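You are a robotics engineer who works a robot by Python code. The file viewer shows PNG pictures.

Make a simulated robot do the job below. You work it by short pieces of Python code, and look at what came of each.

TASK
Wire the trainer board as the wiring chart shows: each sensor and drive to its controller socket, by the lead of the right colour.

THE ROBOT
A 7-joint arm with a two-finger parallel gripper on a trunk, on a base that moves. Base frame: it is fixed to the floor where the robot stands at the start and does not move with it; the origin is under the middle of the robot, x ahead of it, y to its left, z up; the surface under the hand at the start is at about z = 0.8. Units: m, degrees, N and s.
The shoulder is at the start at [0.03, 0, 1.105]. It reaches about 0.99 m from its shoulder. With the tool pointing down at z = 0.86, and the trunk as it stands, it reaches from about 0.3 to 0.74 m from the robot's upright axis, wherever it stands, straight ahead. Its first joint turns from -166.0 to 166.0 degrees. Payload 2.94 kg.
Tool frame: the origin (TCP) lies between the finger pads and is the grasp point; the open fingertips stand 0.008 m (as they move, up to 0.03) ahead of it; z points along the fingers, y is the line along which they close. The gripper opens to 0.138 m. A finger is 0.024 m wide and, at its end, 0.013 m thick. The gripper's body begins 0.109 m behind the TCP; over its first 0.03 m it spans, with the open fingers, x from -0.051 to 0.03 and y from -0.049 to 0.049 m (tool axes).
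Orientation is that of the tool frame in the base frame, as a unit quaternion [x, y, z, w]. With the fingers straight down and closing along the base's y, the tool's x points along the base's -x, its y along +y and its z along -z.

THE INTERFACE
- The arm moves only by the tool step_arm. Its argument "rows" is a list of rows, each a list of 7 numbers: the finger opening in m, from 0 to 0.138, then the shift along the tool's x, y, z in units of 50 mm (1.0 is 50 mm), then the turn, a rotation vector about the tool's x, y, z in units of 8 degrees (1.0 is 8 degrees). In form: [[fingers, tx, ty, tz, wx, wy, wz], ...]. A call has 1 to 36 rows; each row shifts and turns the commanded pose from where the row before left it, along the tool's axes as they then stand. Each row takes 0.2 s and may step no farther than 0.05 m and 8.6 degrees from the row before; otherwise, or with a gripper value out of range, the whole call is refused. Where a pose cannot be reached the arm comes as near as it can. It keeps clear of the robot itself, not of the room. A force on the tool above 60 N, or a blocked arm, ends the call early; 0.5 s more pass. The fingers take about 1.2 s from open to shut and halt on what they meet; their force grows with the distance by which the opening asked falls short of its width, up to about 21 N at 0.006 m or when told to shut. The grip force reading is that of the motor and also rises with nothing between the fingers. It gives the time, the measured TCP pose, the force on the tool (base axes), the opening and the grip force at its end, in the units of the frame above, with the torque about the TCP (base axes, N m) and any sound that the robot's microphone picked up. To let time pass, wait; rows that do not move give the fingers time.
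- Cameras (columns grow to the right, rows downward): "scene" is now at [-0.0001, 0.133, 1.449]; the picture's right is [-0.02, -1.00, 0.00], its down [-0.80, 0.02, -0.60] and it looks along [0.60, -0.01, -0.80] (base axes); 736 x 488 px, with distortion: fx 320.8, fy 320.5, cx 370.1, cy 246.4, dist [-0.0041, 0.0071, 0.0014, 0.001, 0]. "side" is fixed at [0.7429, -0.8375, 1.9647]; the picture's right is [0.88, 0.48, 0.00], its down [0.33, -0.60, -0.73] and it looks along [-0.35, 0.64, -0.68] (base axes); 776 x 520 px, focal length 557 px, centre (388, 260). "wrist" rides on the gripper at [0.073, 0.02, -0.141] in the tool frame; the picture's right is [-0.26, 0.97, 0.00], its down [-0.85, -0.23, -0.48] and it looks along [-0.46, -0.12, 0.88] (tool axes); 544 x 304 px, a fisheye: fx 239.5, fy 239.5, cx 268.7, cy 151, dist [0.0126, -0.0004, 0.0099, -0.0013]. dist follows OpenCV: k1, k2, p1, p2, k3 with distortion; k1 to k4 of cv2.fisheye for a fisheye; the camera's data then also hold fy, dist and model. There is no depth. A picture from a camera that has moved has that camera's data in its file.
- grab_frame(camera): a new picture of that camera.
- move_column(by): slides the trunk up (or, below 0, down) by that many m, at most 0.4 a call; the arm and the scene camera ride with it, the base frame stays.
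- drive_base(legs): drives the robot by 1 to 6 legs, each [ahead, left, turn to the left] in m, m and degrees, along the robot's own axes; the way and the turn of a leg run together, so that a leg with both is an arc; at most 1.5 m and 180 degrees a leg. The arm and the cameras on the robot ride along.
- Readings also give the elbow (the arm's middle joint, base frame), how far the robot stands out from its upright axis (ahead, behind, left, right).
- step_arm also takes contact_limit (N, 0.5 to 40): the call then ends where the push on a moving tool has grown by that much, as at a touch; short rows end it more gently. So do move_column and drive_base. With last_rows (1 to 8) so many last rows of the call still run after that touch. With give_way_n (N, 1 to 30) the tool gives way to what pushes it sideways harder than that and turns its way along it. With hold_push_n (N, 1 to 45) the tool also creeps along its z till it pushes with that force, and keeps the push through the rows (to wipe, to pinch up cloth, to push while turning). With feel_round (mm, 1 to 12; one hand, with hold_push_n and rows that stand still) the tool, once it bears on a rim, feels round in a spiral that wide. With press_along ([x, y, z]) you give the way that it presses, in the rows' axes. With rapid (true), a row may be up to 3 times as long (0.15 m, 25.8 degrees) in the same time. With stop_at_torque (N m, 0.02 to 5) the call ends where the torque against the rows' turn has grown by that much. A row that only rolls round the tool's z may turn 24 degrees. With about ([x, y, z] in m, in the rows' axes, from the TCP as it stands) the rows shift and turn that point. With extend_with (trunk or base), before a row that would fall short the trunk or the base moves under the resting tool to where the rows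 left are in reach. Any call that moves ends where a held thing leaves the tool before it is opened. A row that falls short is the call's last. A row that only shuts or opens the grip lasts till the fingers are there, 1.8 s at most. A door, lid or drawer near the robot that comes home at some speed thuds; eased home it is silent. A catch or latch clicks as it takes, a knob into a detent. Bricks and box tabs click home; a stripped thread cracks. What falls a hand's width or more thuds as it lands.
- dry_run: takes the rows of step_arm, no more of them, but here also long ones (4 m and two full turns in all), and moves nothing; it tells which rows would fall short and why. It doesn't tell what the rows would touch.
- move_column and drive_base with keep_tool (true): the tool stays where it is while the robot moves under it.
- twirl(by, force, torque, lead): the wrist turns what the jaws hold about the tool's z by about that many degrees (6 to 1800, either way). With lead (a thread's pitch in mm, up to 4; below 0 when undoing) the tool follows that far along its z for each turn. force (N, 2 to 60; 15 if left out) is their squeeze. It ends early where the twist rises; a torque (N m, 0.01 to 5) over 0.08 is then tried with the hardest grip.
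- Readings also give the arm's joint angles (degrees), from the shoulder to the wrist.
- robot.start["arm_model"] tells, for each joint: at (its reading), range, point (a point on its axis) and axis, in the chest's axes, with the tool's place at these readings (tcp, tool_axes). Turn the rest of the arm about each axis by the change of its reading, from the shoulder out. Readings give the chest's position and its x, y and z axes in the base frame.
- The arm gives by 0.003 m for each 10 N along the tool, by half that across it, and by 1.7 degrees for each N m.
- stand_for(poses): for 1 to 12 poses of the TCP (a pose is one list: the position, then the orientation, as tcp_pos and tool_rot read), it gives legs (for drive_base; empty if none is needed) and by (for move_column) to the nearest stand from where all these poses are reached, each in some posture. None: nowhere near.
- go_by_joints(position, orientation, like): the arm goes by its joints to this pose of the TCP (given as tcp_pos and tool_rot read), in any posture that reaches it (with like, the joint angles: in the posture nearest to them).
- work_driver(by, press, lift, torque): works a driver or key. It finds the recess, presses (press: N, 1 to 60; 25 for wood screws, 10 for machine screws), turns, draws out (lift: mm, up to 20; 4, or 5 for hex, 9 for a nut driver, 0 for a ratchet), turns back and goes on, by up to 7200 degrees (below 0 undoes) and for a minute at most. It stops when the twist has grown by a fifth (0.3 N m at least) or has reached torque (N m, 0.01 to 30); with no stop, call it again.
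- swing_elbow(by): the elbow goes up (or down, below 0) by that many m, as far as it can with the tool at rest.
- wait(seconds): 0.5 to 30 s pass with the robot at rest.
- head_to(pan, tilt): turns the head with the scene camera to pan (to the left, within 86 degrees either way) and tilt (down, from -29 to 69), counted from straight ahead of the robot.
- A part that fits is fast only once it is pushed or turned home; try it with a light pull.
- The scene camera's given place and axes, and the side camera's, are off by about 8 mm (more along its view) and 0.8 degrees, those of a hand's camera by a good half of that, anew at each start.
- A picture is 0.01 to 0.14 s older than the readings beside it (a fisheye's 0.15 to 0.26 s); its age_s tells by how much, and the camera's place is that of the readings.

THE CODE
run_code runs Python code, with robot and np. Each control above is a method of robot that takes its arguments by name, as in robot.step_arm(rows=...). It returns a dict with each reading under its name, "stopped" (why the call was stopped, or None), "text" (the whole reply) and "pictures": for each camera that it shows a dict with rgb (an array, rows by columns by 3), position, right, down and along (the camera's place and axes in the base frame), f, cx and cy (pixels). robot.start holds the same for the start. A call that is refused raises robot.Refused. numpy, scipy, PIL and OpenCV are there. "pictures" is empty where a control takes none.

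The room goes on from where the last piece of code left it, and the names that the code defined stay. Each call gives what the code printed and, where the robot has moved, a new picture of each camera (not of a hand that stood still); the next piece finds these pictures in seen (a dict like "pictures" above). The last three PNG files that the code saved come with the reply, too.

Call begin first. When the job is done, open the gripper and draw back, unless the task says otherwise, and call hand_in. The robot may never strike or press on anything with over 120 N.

Request:
begin()

```text
The code runs in /workdir/runs/start0.
clock: 0.0
tcp_pos: [0.4188, 0.1133, 1.1454]
tool_rot: [-0.001, 1.0, 0.0, 0.0]
force: [-0.4, -0.5, 0.7]
wrist_torque: [0.0, 0.03, 0.02]
finger_gap: 0.1381
grip_force: 0.1
joint angles: [-22.5, 3.3, -6.6, 99.8, 0.4, 76.9, 15.8]
elbow: [0.0794, 0.0137, 1.4616]
trunk travel left (down, up): [-0.325, 0.129]
robot x, y, heading: [-0.0026, -0.003, 0.1]
stands out: [0.469, 0.283, 0.283, 0.283]
chest position: [0.0005, -0.0005, 1.1039]
chest axes: [[1.0, 0.0, 0.0], [0.0, 1.0, 0.0], [0.0, 0.0, 1.0]]
head pan, tilt: [-1.4, 53.4]
at 0 s; pictures: scene, wrist, side
```

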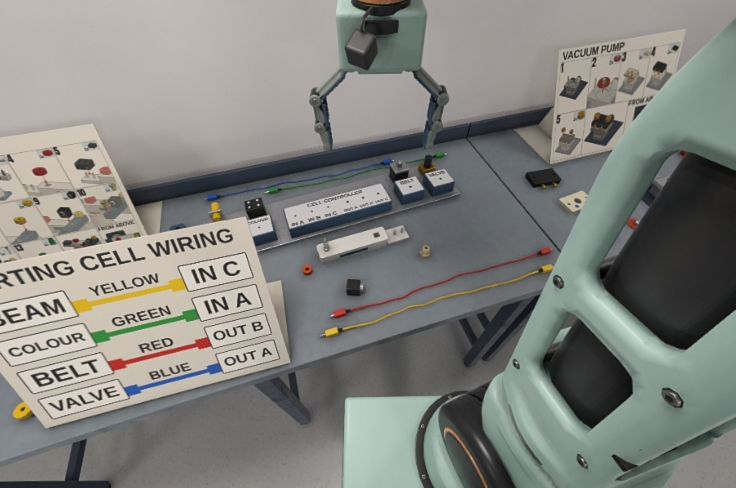

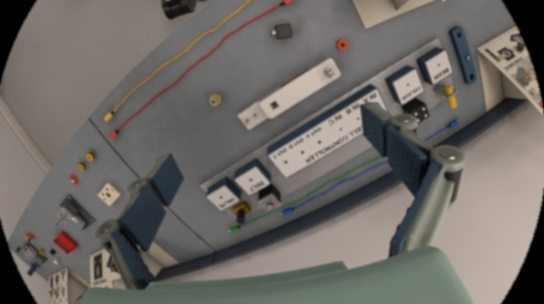

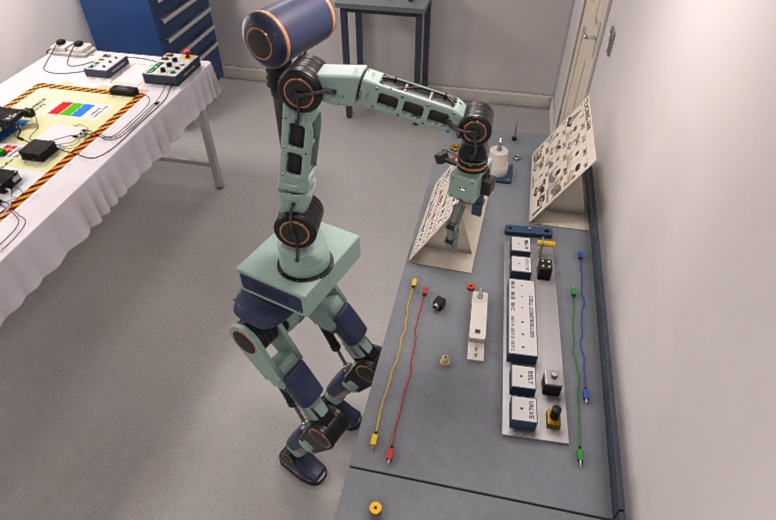

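```python
import cv2, pprint
from PIL import Image
s=robot.start
print({k:(v if k!='pictures' else None) for k,v in s.items()})
for c,p in s['pictures'].items():
    print(c,{k:v for k,v in p.items() if k!='rgb'})
def save(img,name,scale=1,box=None):
    if box is not None:
        img=img[box[1]:box[3],box[0]:box[2]]
    im=cv2.resize(img,None,fx=scale,fy=scale,interpolation=cv2.INTER_CUBIC)
    Image.fromarray(im).save(name)
save(s['pictures']['scene']['rgb'],'a.png',4,(180,120,480,300))
save(s['pictures']['side']['rgb'],'b.png',4,(350,210,620,480))
save(s['pictures']['scene']['rgb'],'c.png',3,(0,200,320,450))
```

```text
{'stopped': None, 'text': 'clock: 0.0\ntcp_pos: [0.4188, 0.1133, 1.1454]\ntool_rot: [-0.001, 1.0, 0.0, 0.0]\nforce: [-0.4, -0.5, 0.7]\nwrist_torque: [0.0, 0.03, 0.02]\nfinger_gap: 0.1381\ngrip_force: 0.1\njoint angles: [-22.5, 3.3, -6.6, 99.8, 0.4, 76.9, 15.8]\nelbow: [0.0794, 0.0137, 1.4616]\ntrunk travel left (down, up): [-0.325, 0.129]\nrobot x, y, heading: [-0.0026, -0.003, 0.1]\nstands out: [0.469, 0.283, 0.283, 0.283]\nchest position: [0.0005, -0.0005, 1.1039]\nchest axes: [[1.0, 0.0, 0.0], [0.0, 1.0, 0.0], [0.0, 0.0, 1.0]]\nhead pan, tilt: [-1.4, 53.4]', 'clock': 0.0, 'tcp_pos': [0.4188, 0.1133, 1.1454], 'tool_rot': [-0.001, 1.0, 0.0, 0.0], 'force': [-0.4, -0.5, 0.7], 'wrist_torque': [0.0, 0.03, 0.02], 'finger_gap': 0.1381, 'grip_force': 0.1, 'joint angles': [-22.5, 3.3, -6.6, 99.8, 0.4, 76.9, 15.8], 'elbow': [0.0794, 0.0137, 1.4616], 'trunk travel left (down, up)': [-0.325, 0.129], 'robot x, y, heading': [-0.0026, -0.003, 0.1], 'stands out': [0.469, 0.283, 0.283, 0.283], 'chest position': [0.0005, -0.0005, 1.1039], 'chest axes': [[1.0, 0.0, 0.0], [0.0, 1.0, 0.0], [0.0, 0.0, 1.0]], 'head pan, tilt': [-1.4, 53.4], 'pictures': None, 'arm_model':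 {'at': [-22.53, 3.32, -6.65, 99.75, 0.37, 76.92, 15.79], 'range': [[-164.0, 164.0], [-84.0, 118.0], [-147.0, 147.0], [2.0, 147.0], [-164.0, 164.0], [-115.0, 115.0], [-172.0, 172.0]], 'point': [[0.03, 0.0, -0.14], [0.03, 0.0, 0.0], [0.0358, 0.0024, 0.1078], [0.0821, 0.0173, 0.3574], [0.1945, 0.0494, 0.3655], [0.4175, 0.1125, 0.3117], [0.4176, 0.1125, 0.2417]], 'axis': [[0.0, 0.0, -1.0], [-0.3832, 0.9237, 0.0], [0.0535, 0.0222, 0.9983], [-0.2739, 0.9617, -0.0067], [0.9373, 0.2654, -0.2258], [-0.2725, 0.9622, -0.0004], [0.0006, -0.0003, -1.0]], 'slides': [False, False, False, False, False, False, False], 'tcp': [0.4177, 0.1125, 0.0397], 'tool_axes': [[-1.0, -0.0004, -0.0006], [-0.0004, 1.0, -0.0003], [0.0006, -0.0003, -1.0]]}}
scene {'position': array([-1.000e-04,  1.330e-01,  1.449e+00]), 'right': array([-0.0246, -0.9997,  0.    ]), 'down': array([-0.8029,  0.0198, -0.5958]), 'along': array([ 0.5956, -0.0147, -0.8032]), 'f': 320.8, 'cx': 370.1, 'cy': 246.4, 'fy': 320.5, 'dist': array([-0.0041,  0.0071,  0.0014,  0.001 ,  0.    ]), 'model': 'radial', 'age_s': 0.039}
wrist {'position': array([0.3454, 0.1318, 1.2868]), 'right': array([ 2.626e-01,  9.649e-01, -7.000e-04]), 'down': array([ 0.8485, -0.2306,  0.4763]), 'along': array([ 0.4595, -0.1256, -0.8793]), 'f': 239.5, 'cx': 268.7, 'cy': 151.0, 'fy': 239.5, 'dist': array([ 0.0126, -0.0004,  0.0099, -0.0013]), 'model': 'fisheye', 'age_s': 0.178}
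side {'position': array([ 0.7429, -0.8375,  1.9647]), 'right': array([0.8766, 0.4813, 0.    ]), 'down': array([ 0.3271, -0.5958, -0.7335]), 'along': array([-0.353 ,  0.643 , -0.6797]), 'f': 557.4, 'cx': 388.0, 'cy': 260.0, 'age_s': 0.022}
at 0 s; pictures: a.png, b.png, c.png
```

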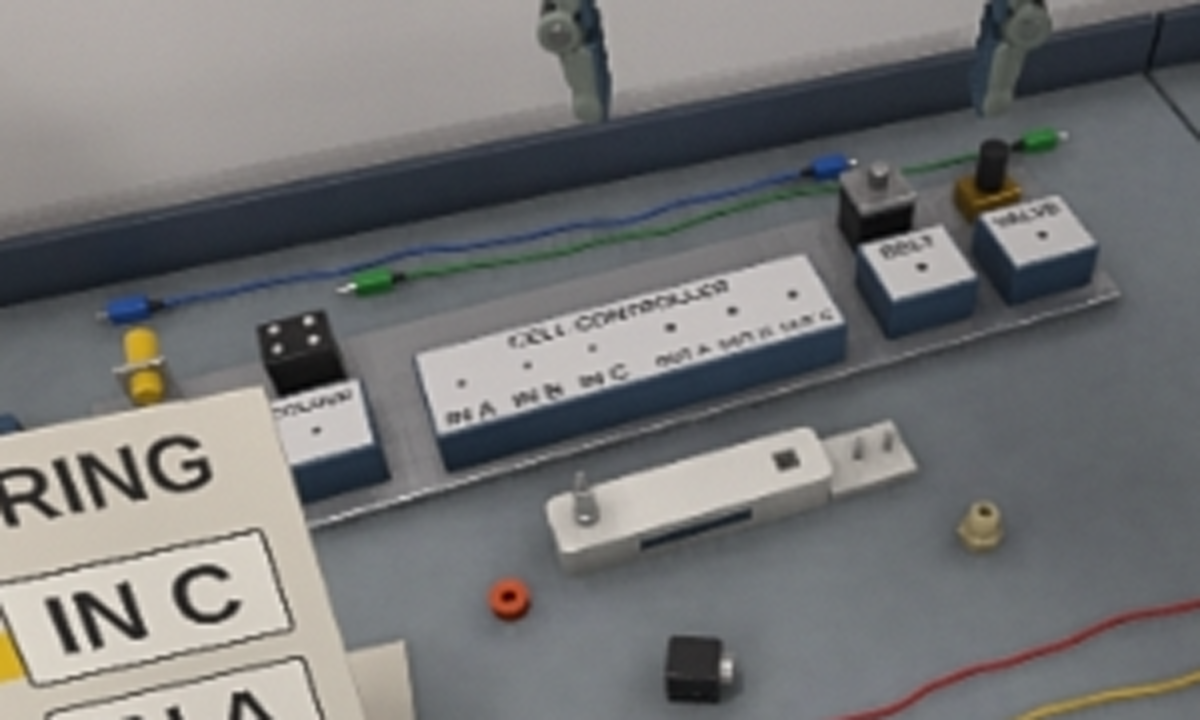

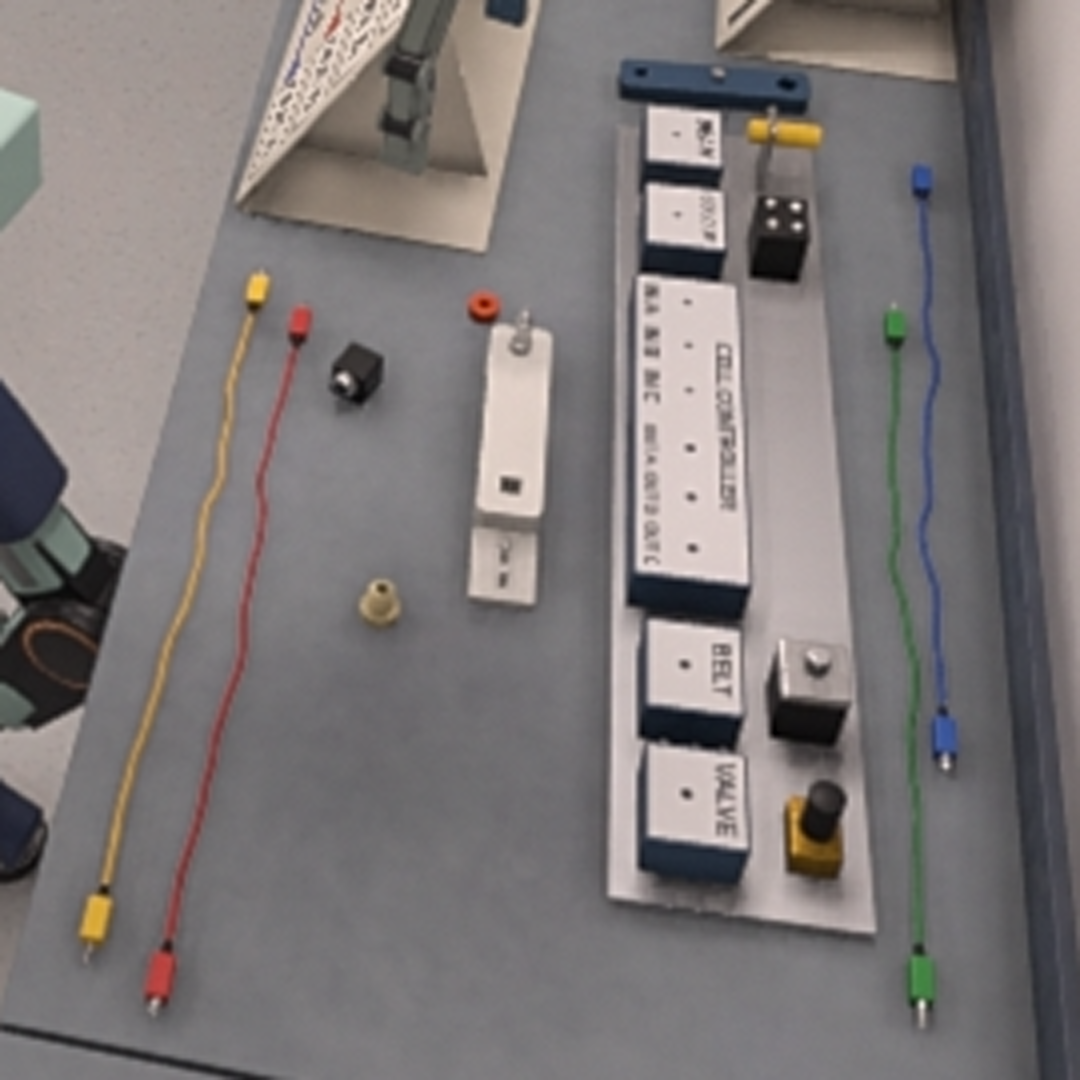

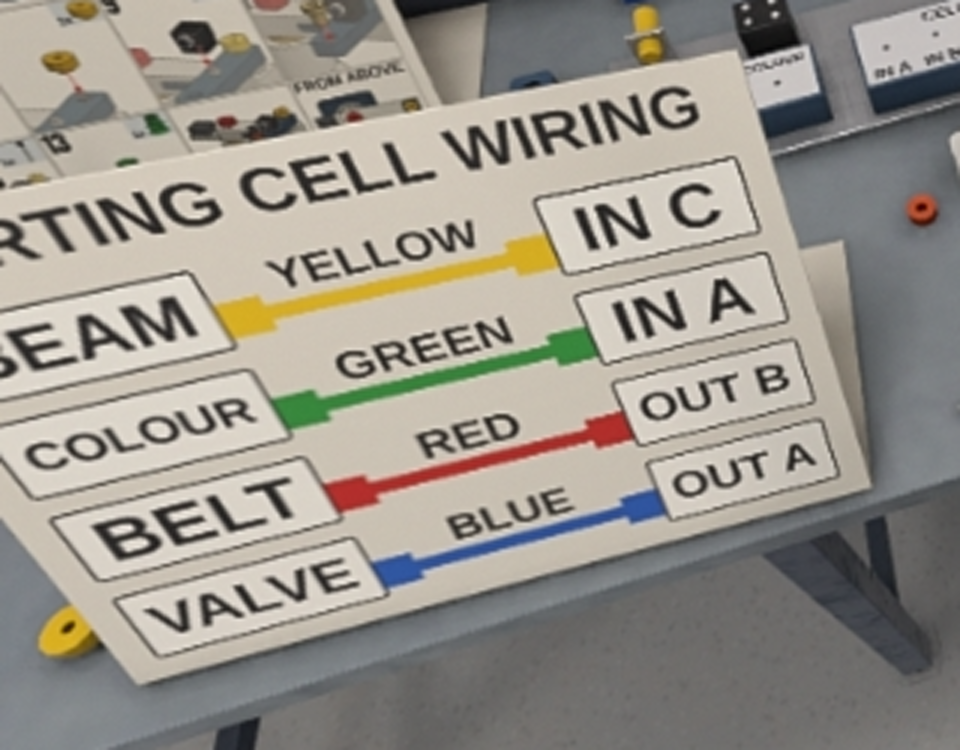

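```python
from scipy.spatial.transform import Rotation as Rot
from scipy.optimize import least_squares
np.set_printoptions(precision=4,suppress=True,linewidth=150)
def Kof(p): return np.array([[p['f'],0,p['cx']],[0,p.get('fy',p['f']),p['cy']],[0,0,1.]])
def Rof(p): return np.array([p['right'],p['down'],p['along']]).T
def ray(p,uv):
    uv=np.array(uv,float).reshape(-1,1,2)
    m=p.get('model')
    if m=='fisheye': xy=cv2.fisheye.undistortPoints(uv,Kof(p),np.array(p['dist'],float))
    elif m=='radial': xy=cv2.undistortPoints(uv,Kof(p),np.array(p['dist'],float))
    else: xy=cv2.undistortPoints(uv,Kof(p),None)
    xy=xy.reshape(-1,2); d=np.c_[xy,np.ones(len(xy))]@Rof(p).T
    d/=np.linalg.norm(d,axis=1)[:,None]
    return d[0] if len(d)==1 else d
def proj(p,X):
    X=np.array(X,float).reshape(-1,3)
    c=(X-p['position'])@Rof(p)
    m=p.get('model')
    if m=='fisheye':
        r=np.hypot(c[:,0],c[:,1])+1e-12; th=np.arctan2(r,c[:,2]); k=p['dist']
        td=th*(1+k[0]*th**2+k[1]*th**4+k[2]*th**6+k[3]*th**8)
        uv=np.c_[p['f']*td*c[:,0]/r+p['cx'],p['fy']*td*c[:,1]/r+p['cy']]
    else:
        uv=cv2.projectPoints(c.reshape(-1,1,3),np.zeros(3),np.zeros(3),Kof(p),np.array(p['dist'],float) if m else None)[0].reshape(-1,2)
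    return uv[0] if len(uv)==1 else uv
def onz(p,uv,z):
    d=ray(p,uv); return p['position']+d*(z-p['position'][2])/d[2]
def tri(obs):
    A=np.zeros((3,3));b=np.zeros(3)
    for p,uv in obs:
        d=ray(p,uv);M=np.eye(3)-np.outer(d,d);A+=M;b+=M@p['position']
    X=np.linalg.solve(A,b)
    return X,[np.round(proj(p,X)-uv,1) for p,uv in obs]
P0=s['pictures']
def sc(u,v): return (180+(u+.5)/4-.5,120+(v+.5)/4-.5)
def sd(u,v): return (350+(u+.5)/4-.5,210+(v+.5)/4-.5)
pts={'COLOUR':((316,430),(678,214)),'INA':((461,383),(687,301)),'INB':((527,365),(688,345)),'INC':((592,347),(689,390)),'OUTA':((670,328),(690,448)),'OUTB':((732,311),(691,497)),'OUTC':((793,294),(692,548)),'BELT':((921,267),(684,664)),'VALVE':((1042,235),(686,793)),
'blueL':((127,309),(921,181)),'blueR':((829,166),(944,735)),'greenL':((373,282),(894,326)),'greenR':((1039,140),(921,978))}
for k,(a,b) in pts.items():
    print(k,*tri([(P0['scene'],sc(*a)),(P0['side'],sd(*b))]))
for k,(a,b) in {'yL':((332,332),(257,290)),'rL':((339,313),(299,324)),'yR':((547,269),(95,917)),'rR':((545,251),(160,975))}.items():
    print(k,*tri([(P0['scene'],a),(P0['side'],sd(*b))]))
print('chart top right',tri([(P0['scene'],(245,217)),(P0['side'],(452,205))]))
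```

```text
COLOUR [0.5072 0.3905 0.8511] [array([0.5, 0.4]), array([ 0.4, -0.3])]
INA [0.5424 0.3065 0.8522] [array([0.4, 0.4]), array([ 0.4, -0.3])]
INB [0.5569 0.2666 0.8518] [array([0.4, 0.4]), array([ 0.4, -0.3])]
INC [0.5712 0.2264 0.8522] [array([0.4, 0.4]), array([ 0.4, -0.3])]
OUTA [0.5882 0.1774 0.8513] [array([0.2, 0.2]), array([ 0.3, -0.2])]
OUTB [0.6023 0.1373 0.8519] [array([0.2, 0.2]), array([ 0.2, -0.2])]
OUTC [0.6164 0.097  0.8528] [array([0.1, 0.1]), array([ 0.2, -0.1])]
BELT [0.6406 0.0101 0.8526] [array([0. , 0.1]), array([ 0.1, -0. ])]
VALVE [ 0.6703 -0.0755  0.8533] [array([-0.1, -0.1]), array([-0.2,  0.1])]
blueL [0.6508 0.5569 0.815 ] [array([0.7, 0.6]), array([ 0.5, -0.6])]
blueR [0.7912 0.0623 0.818 ] [array([0., 0.]), array([ 0., -0.])]
greenL [0.6737 0.3908 0.8158] [array([0.3, 0.3]), array([ 0.3, -0.3])]
greenR [ 0.819  -0.1019  0.8188] [array([-0.2, -0.3]), array([-0.4,  0.3])]
yL [0.2553 0.2061 0.811 ] [array([-0.3, -0.3]), array([-0.2,  0.1])]
rL [0.2972 0.1924 0.8094] [array([0.1, 0.1]), array([ 0.1, -0. ])]
yR [ 0.3987 -0.2882  0.814 ] [array([-1.6, -1.3]), array([-1.9,  0.4])]
rR [ 0.4487 -0.3014  0.8154] [array([-1.2, -1. ]), array([-1.6,  0.3])]
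chart top right (array([0.3251, 0.3036, 1.0712]), [array([9.5, 8.3]), array([ 4.5, -5.3])])
at 0 s; pictures: none, as the robot has not moved
```

```python
ang=np.radians(19.3)
N=np.array([np.cos(ang),np.sin(ang),0]);S=np.array([-np.sin(ang),np.cos(ang),0]);Z=np.array([0,0,1.])
def B(X): X=np.array(X);return np.array([X@N,X@S,X[2]])
def W(n,s_,z): return n*N+s_*S+z*Z
print('pelvis FL',tri([(P0['scene'],(345,398)),(P0['side'],(359,233))]))
for uv in [(0,463),(150,413),(290,369),(420,328),(530,297)]: print('edge',B(onz(P0['scene'],uv,0.805)))
for uv in [(434,160),(409,262),(380,365),(351,467)]: print('edge side',B(onz(P0['side'],uv,0.805)))
for uv in [(589,228),(600,380),(611,515)]: print('back side',B(onz(P0['side'],uv,0.805)))
for uv in [(409,262),(471,272),(490,182)]: print('chart base',B(onz(P0['side'],uv,0.805)))
for uv in [(529,222),(589,229)]: print('chart2 base',B(onz(P0['side'],uv,0.805)))
for k,uv in {'ring':(471,286),'cube':(439,303),'nut':(445,360),'bar1':(480,292),'bar2':(476,359),'bluebar':(528,230)}.items(): print(k,B(onz(P0['side'],uv,0.815)))
save(P0['side']['rgb'],'a.png',3,(200,80,620,500))
save(P0['wrist']['rgb'],'b.png',2.5)
```

```text
pelvis FL (array([0.0984, 0.1664, 0.9639]), [array([-0.5, -0.7]), array([-0.4,  0.1])])
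edge [0.2917 0.6863 0.805 ]
edge [0.2816 0.4605 0.805 ]
edge [0.2678 0.2078 0.805 ]
edge [ 0.2538 -0.0659  0.805 ]
edge [ 0.2327 -0.3279  0.805 ]
edge side [0.2989 0.7781 0.805 ]
edge side [0.2831 0.2002 0.805 ]
edge side [ 0.2631 -0.1925  0.805 ]
edge side [ 0.2482 -0.4712  0.805 ]
back side [0.8402 0.458  0.805 ]
back side [ 0.8101 -0.1474  0.805 ]
back side [ 0.7957 -0.4847  0.805 ]
chart base [0.2831 0.2002 0.805 ]
chart base [0.4721 0.1873 0.805 ]
chart base [0.5132 0.6671 0.805 ]
chart2 base [0.6477 0.4574 0.805 ]
chart2 base [0.8397 0.4527 0.805 ]
ring [0.475  0.1183 0.815 ]
cube [0.3904 0.0366 0.815 ]
nut [ 0.4248 -0.1572  0.815 ]
bar1 [0.5017 0.0984 0.815 ]
bar2 [ 0.5023 -0.1411  0.815 ]
bluebar [0.6418 0.4023 0.815 ]
at 0 s; pictures: a.png, b.png
```

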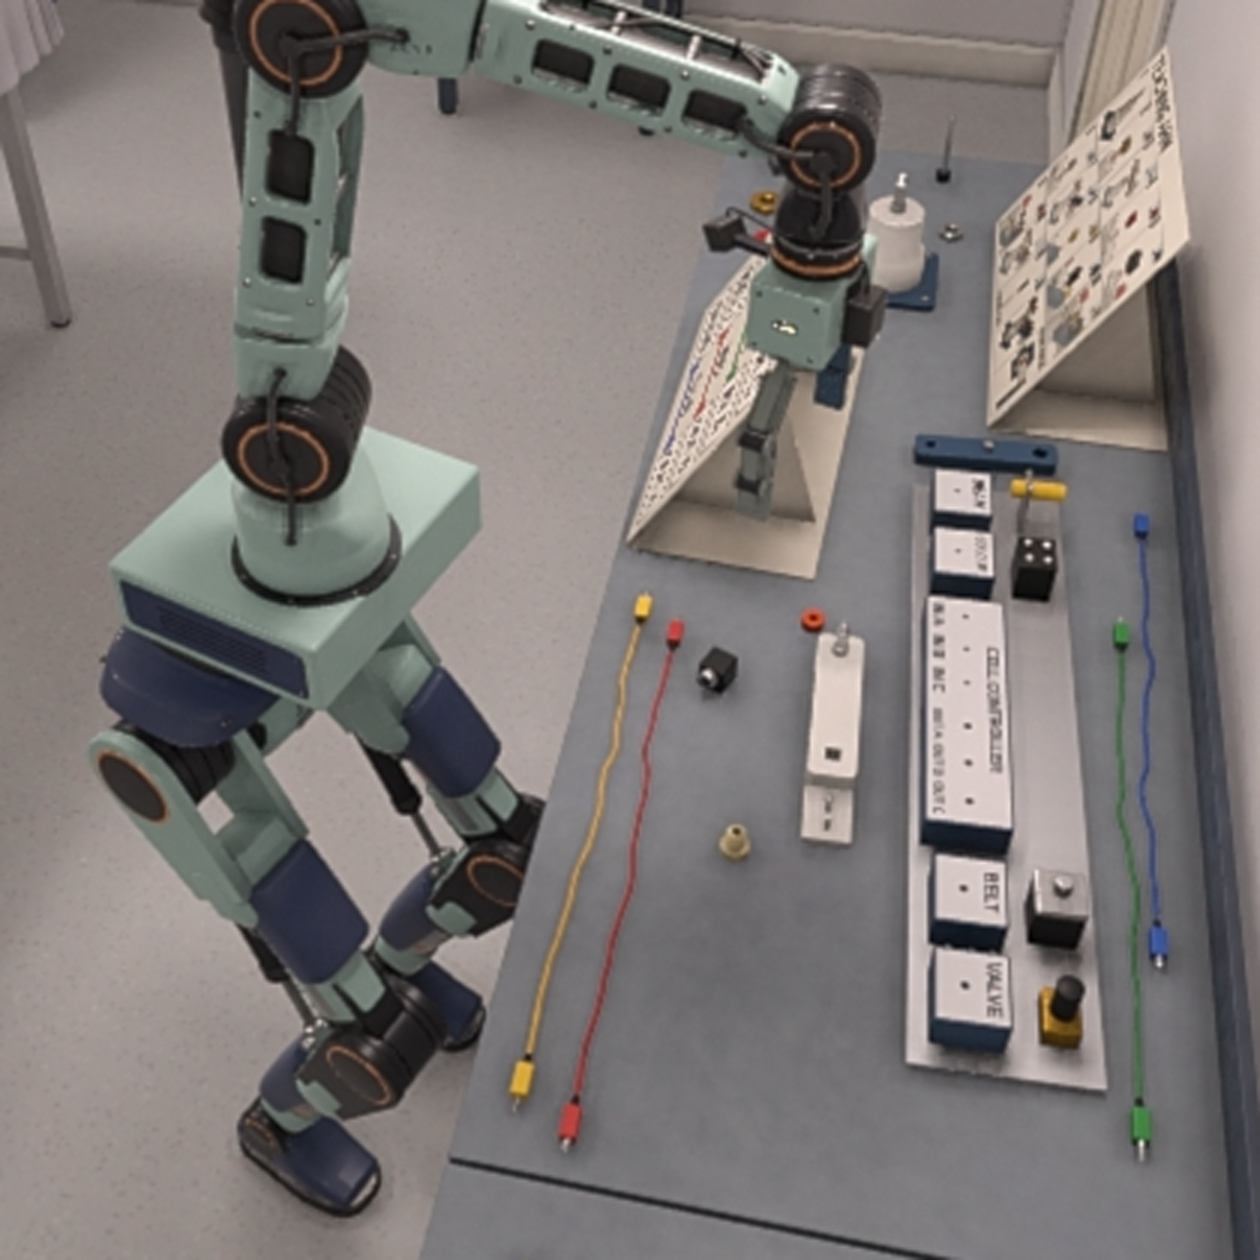

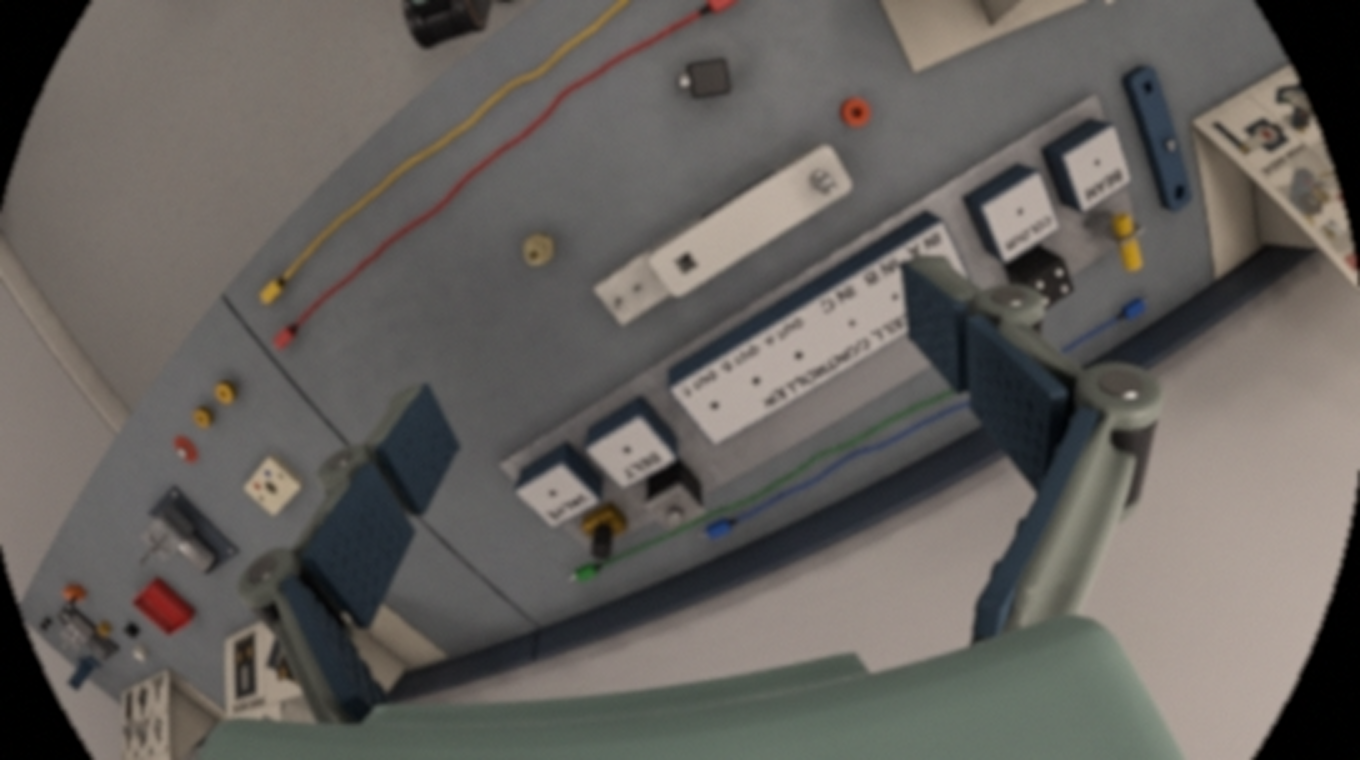

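```python
import time, pickle
ST={'r':s,'grip':0.138}
LOG=[]
def upd(r):
    if 'tcp_pos' in r: ST['r']=r
    return r
def pose(r=None):
    r=r or ST['r']; return np.array(r['tcp_pos'],float),Rot.from_quat(r['tool_rot']).as_matrix()
def mkrows(p0,R0,way,grip,step=0.03,rstep=6.):
    rows=[];p=np.array(p0,float);R=R0.copy()
    for p1,R1 in way:
        p1=np.array(p1,float)
        rv=Rot.from_matrix(R.T@R1).as_rotvec()
        n=int(max(1,np.ceil(np.linalg.norm(p1-p)/step),np.ceil(np.degrees(np.linalg.norm(rv))/rstep)))
        dp=(p1-p)/n; dR=Rot.from_rotvec(rv/n).as_matrix()
        for i in range(n):
            rows.append([grip]+list(R.T@dp/0.05)+list(np.degrees(rv/n)/8)); R=R@dR
        p=p1
    return [[float(x) for x in r] for r in rows]
def brief(r):
    p,R=pose(r)
    print('t',r['clock'],'tcp',p,'B',B(p),'z',R[:,2].round(3),'F',r['force'],'gap',r['finger_gap'],'gf',r['grip_force'],'J',r['joint angles'],'stop',r['stopped'])
    known=('clock','tcp_pos','tool_rot','force:','wrist_torque','finger_gap','grip_force','joint angles','elbow','trunk travel','robot x','stands out','chest','head pan')
    ex=[l for l in r['text'].split('\n') if not l.startswith(known)]
    if ex: print('   >>',' | '.join(ex))
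def path(way,grip=None,step=0.03,rstep=6.,quiet=False,**kw):
    if grip is None: grip=ST['grip']
    ST['grip']=grip
    p0,R0=pose()
    rows=mkrows(p0,R0,way,grip,step,rstep)
    while rows:
        r=upd(robot.step_arm(rows=rows[:36],**kw)); rows=rows[36:]
        if r['stopped']: break
    if not quiet: brief(r)
    return r
def goto(p,R=None,**kw):
    if R is None: R=pose()[1]
    return path([(p,R)],**kw)
def setgrip(g,n=1):
    ST['grip']=g
    r=upd(robot.step_arm(rows=[[g,0,0,0,0,0,0]]*n)); brief(r); return r
def dry(way):
    p0,R0=pose()
    rows=mkrows(p0,R0,way,ST['grip'],0.1,20)
    r=robot.dry_run(rows=rows); print(r['text']); return r
def snap(c='wrist'):
    r=robot.grab_frame(camera=c); p=r['pictures'][c]; p=dict(p); p['tcp']=pose(); LOG.append((c,p)); return p
def frame(z,x):
    z=np.array(z,float);z/=np.linalg.norm(z);x=np.array(x,float);x-=z*(x@z);x/=np.linalg.norm(x)
    return np.c_[x,np.cross(z,x),z]
r=setgrip(0.0); print(r['pictures'].keys())
r=robot.grab_frame(camera='wrist'); print(r['text'],r.keys())
a=snap('side');b=snap('scene');c=snap('wrist')
save(a['rgb'],'a.png',6,(410,110,530,270));save(b['rgb'],'b.png',5,(300,0,460,190));save(c['rgb'],'c.png',2.5)
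```

```text
t 1.4 tcp [0.419  0.1132 1.1453] B [ 0.4329 -0.0316  1.1453] z [ 0.  0. -1.] F [-0.7, -0.4, -0.6] gap 0.0002 gf 16.9 J [-22.5, 3.3, -6.6, 99.8, 0.4, 76.9, 15.8] stop None
   >> mean force: [0.04, 0.16, -0.01] | joints allow a turn about the tool's z of: [150.0, -190.0]
dict_keys([])
taken dict_keys(['stopped', 'text', 'taken', 'pictures'])
at 1 s; pictures: scene, wrist, side, a.png, b.png, c.png
```

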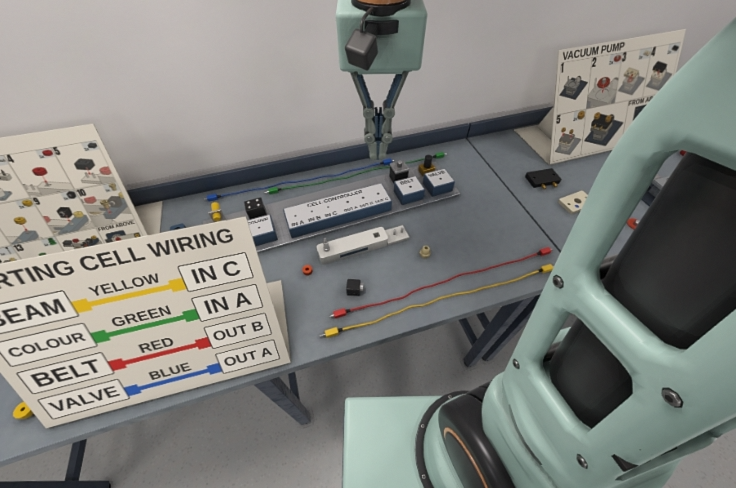

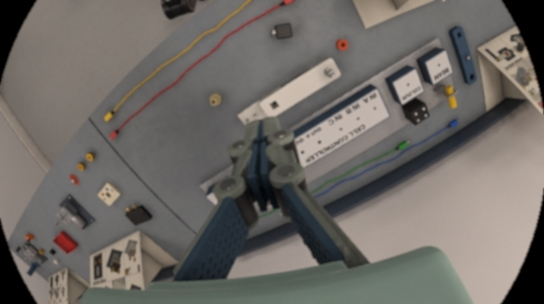

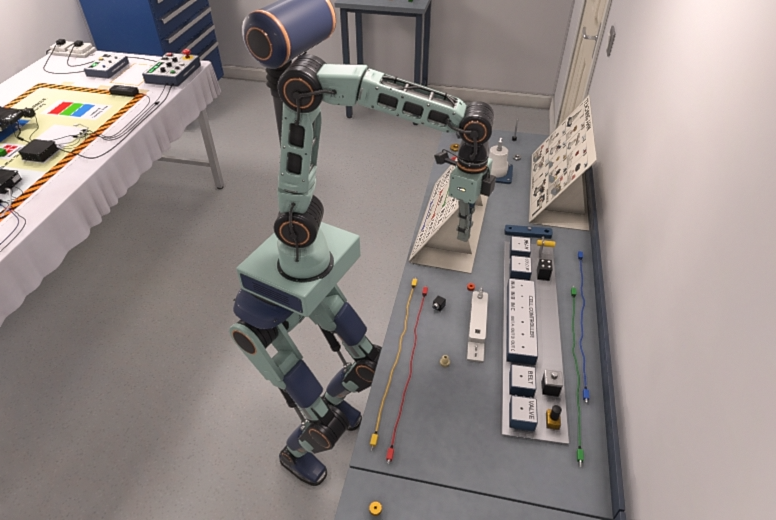

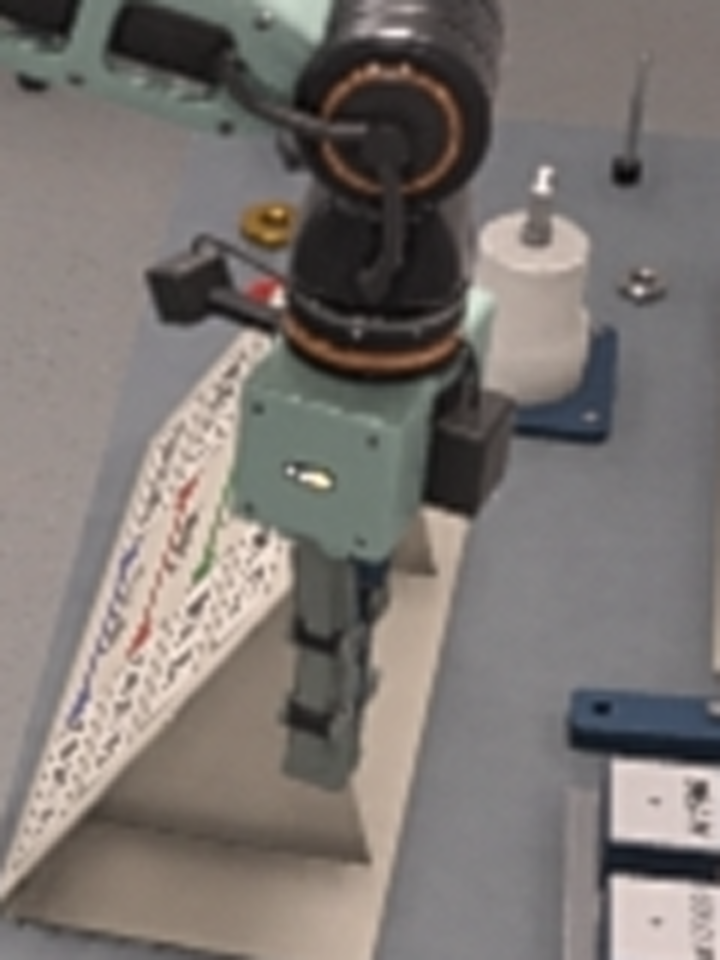

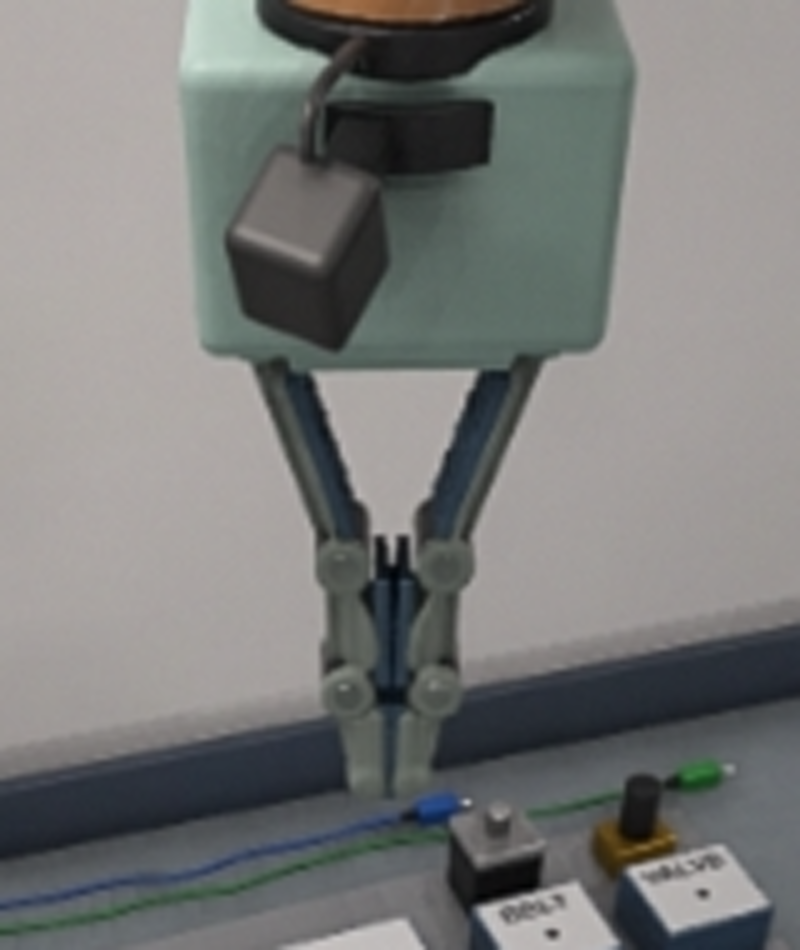

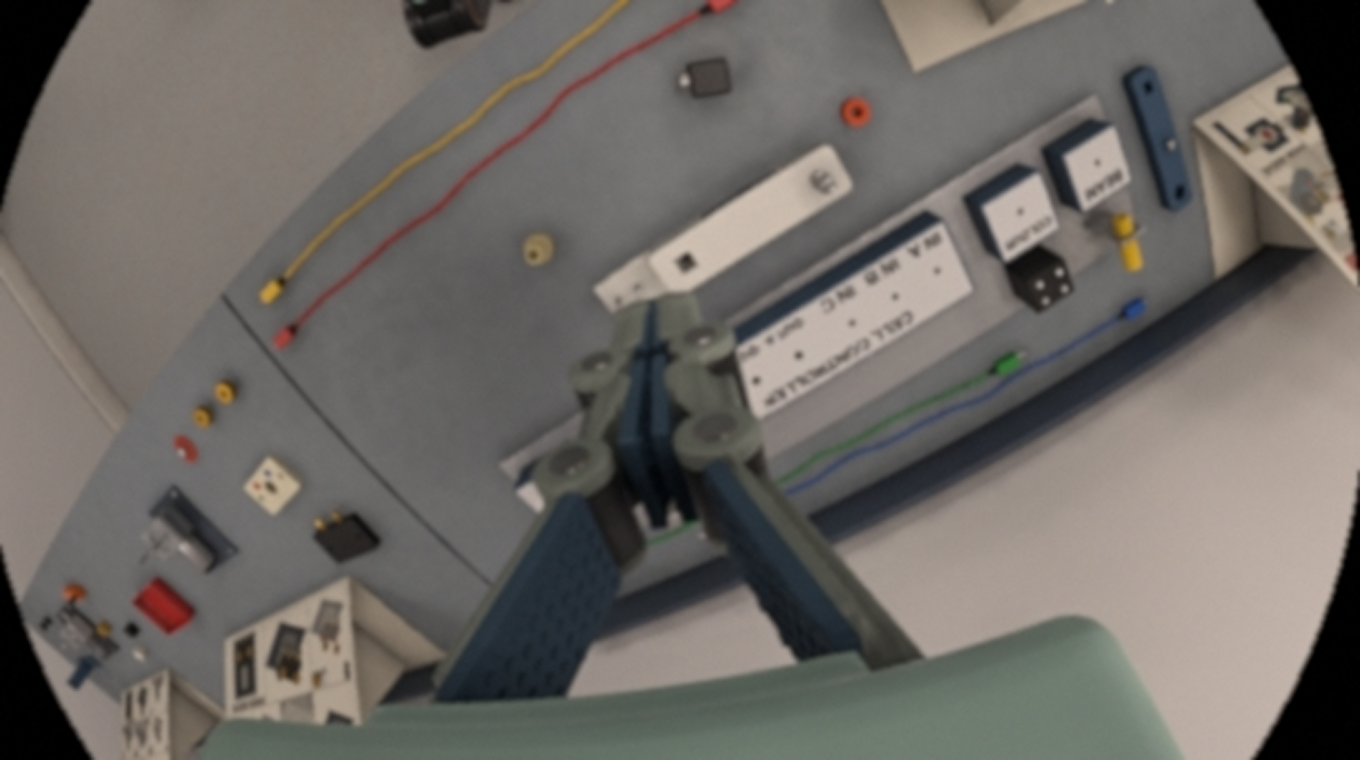

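```python
setgrip(0.138)
V=[]
Rd=frame(-Z,-N)
def view(p,R,**kw):
    r=goto(p,R,**kw); robot.wait(seconds=0.5); upd(robot.wait(seconds=0.5)); v=snap('wrist'); V.append(v); return v
v=view(W(0.56,0.03,0.93),Rd); save(v['rgb'],'a.png',2.5)
v=view(W(0.56,-0.22,0.93),Rd); save(v['rgb'],'b.png',2.5)
v=view(W(0.36,-0.36,0.87),Rd); save(v['rgb'],'c.png',2.5)
```

```text
t 3.0 tcp [0.419  0.1132 1.1453] B [ 0.4329 -0.0316  1.1453] z [ 0.  0. -1.] F [-0.3, 1.0, 0.1] gap 0.1373 gf 0.1 J [-22.5, 3.3, -6.6, 99.8, 0.4, 76.9, 15.8] stop None
   >> mean force: [-0.23, -0.15, 0.14] | joints allow a turn about the tool's z of: [150.0, -190.0]
t 5.2 tcp [0.519  0.2119 0.9295] B [0.5599 0.0285 0.9295] z [-0.001  0.004 -1.   ] F [-0.1, 0.6, 0.2] gap 0.1373 gf 0.1 J [-23.9, 34.4, -0.6, 92.2, 0.7, 53.4, 3.8] stop None
   >> joints allow a turn about the tool's z of: [210.0, -220.0]
t 8.4 tcp [ 0.6007 -0.0215  0.9295] B [ 0.5598 -0.2188  0.9295] z [-0.002 -0.    -1.   ] F [0.3, 0.3, -0.7] gap 0.1373 gf 0.0 J [0.5, 40.0, -2.4, 82.1, 1.7, 58.1, -22.4] stop None
   >> joints allow a turn about the tool's z of: [230.0, -180.0]
t 11.6 tcp [ 0.4585 -0.2185  0.8703] B [ 0.3605 -0.3578  0.8703] z [ 0.004  0.001 -1.   ] F [-0.1, -0.2, 0.2] gap 0.1373 gf 0.0 J [24.7, 33.5, -3.0, 105.8, 2.8, 40.7, -49.1] stop None
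   >> joints allow a turn about the tool's z of: [270.0, -170.0]
at 13 s; pictures: scene, wrist, side, a.png, b.png, c.png
```

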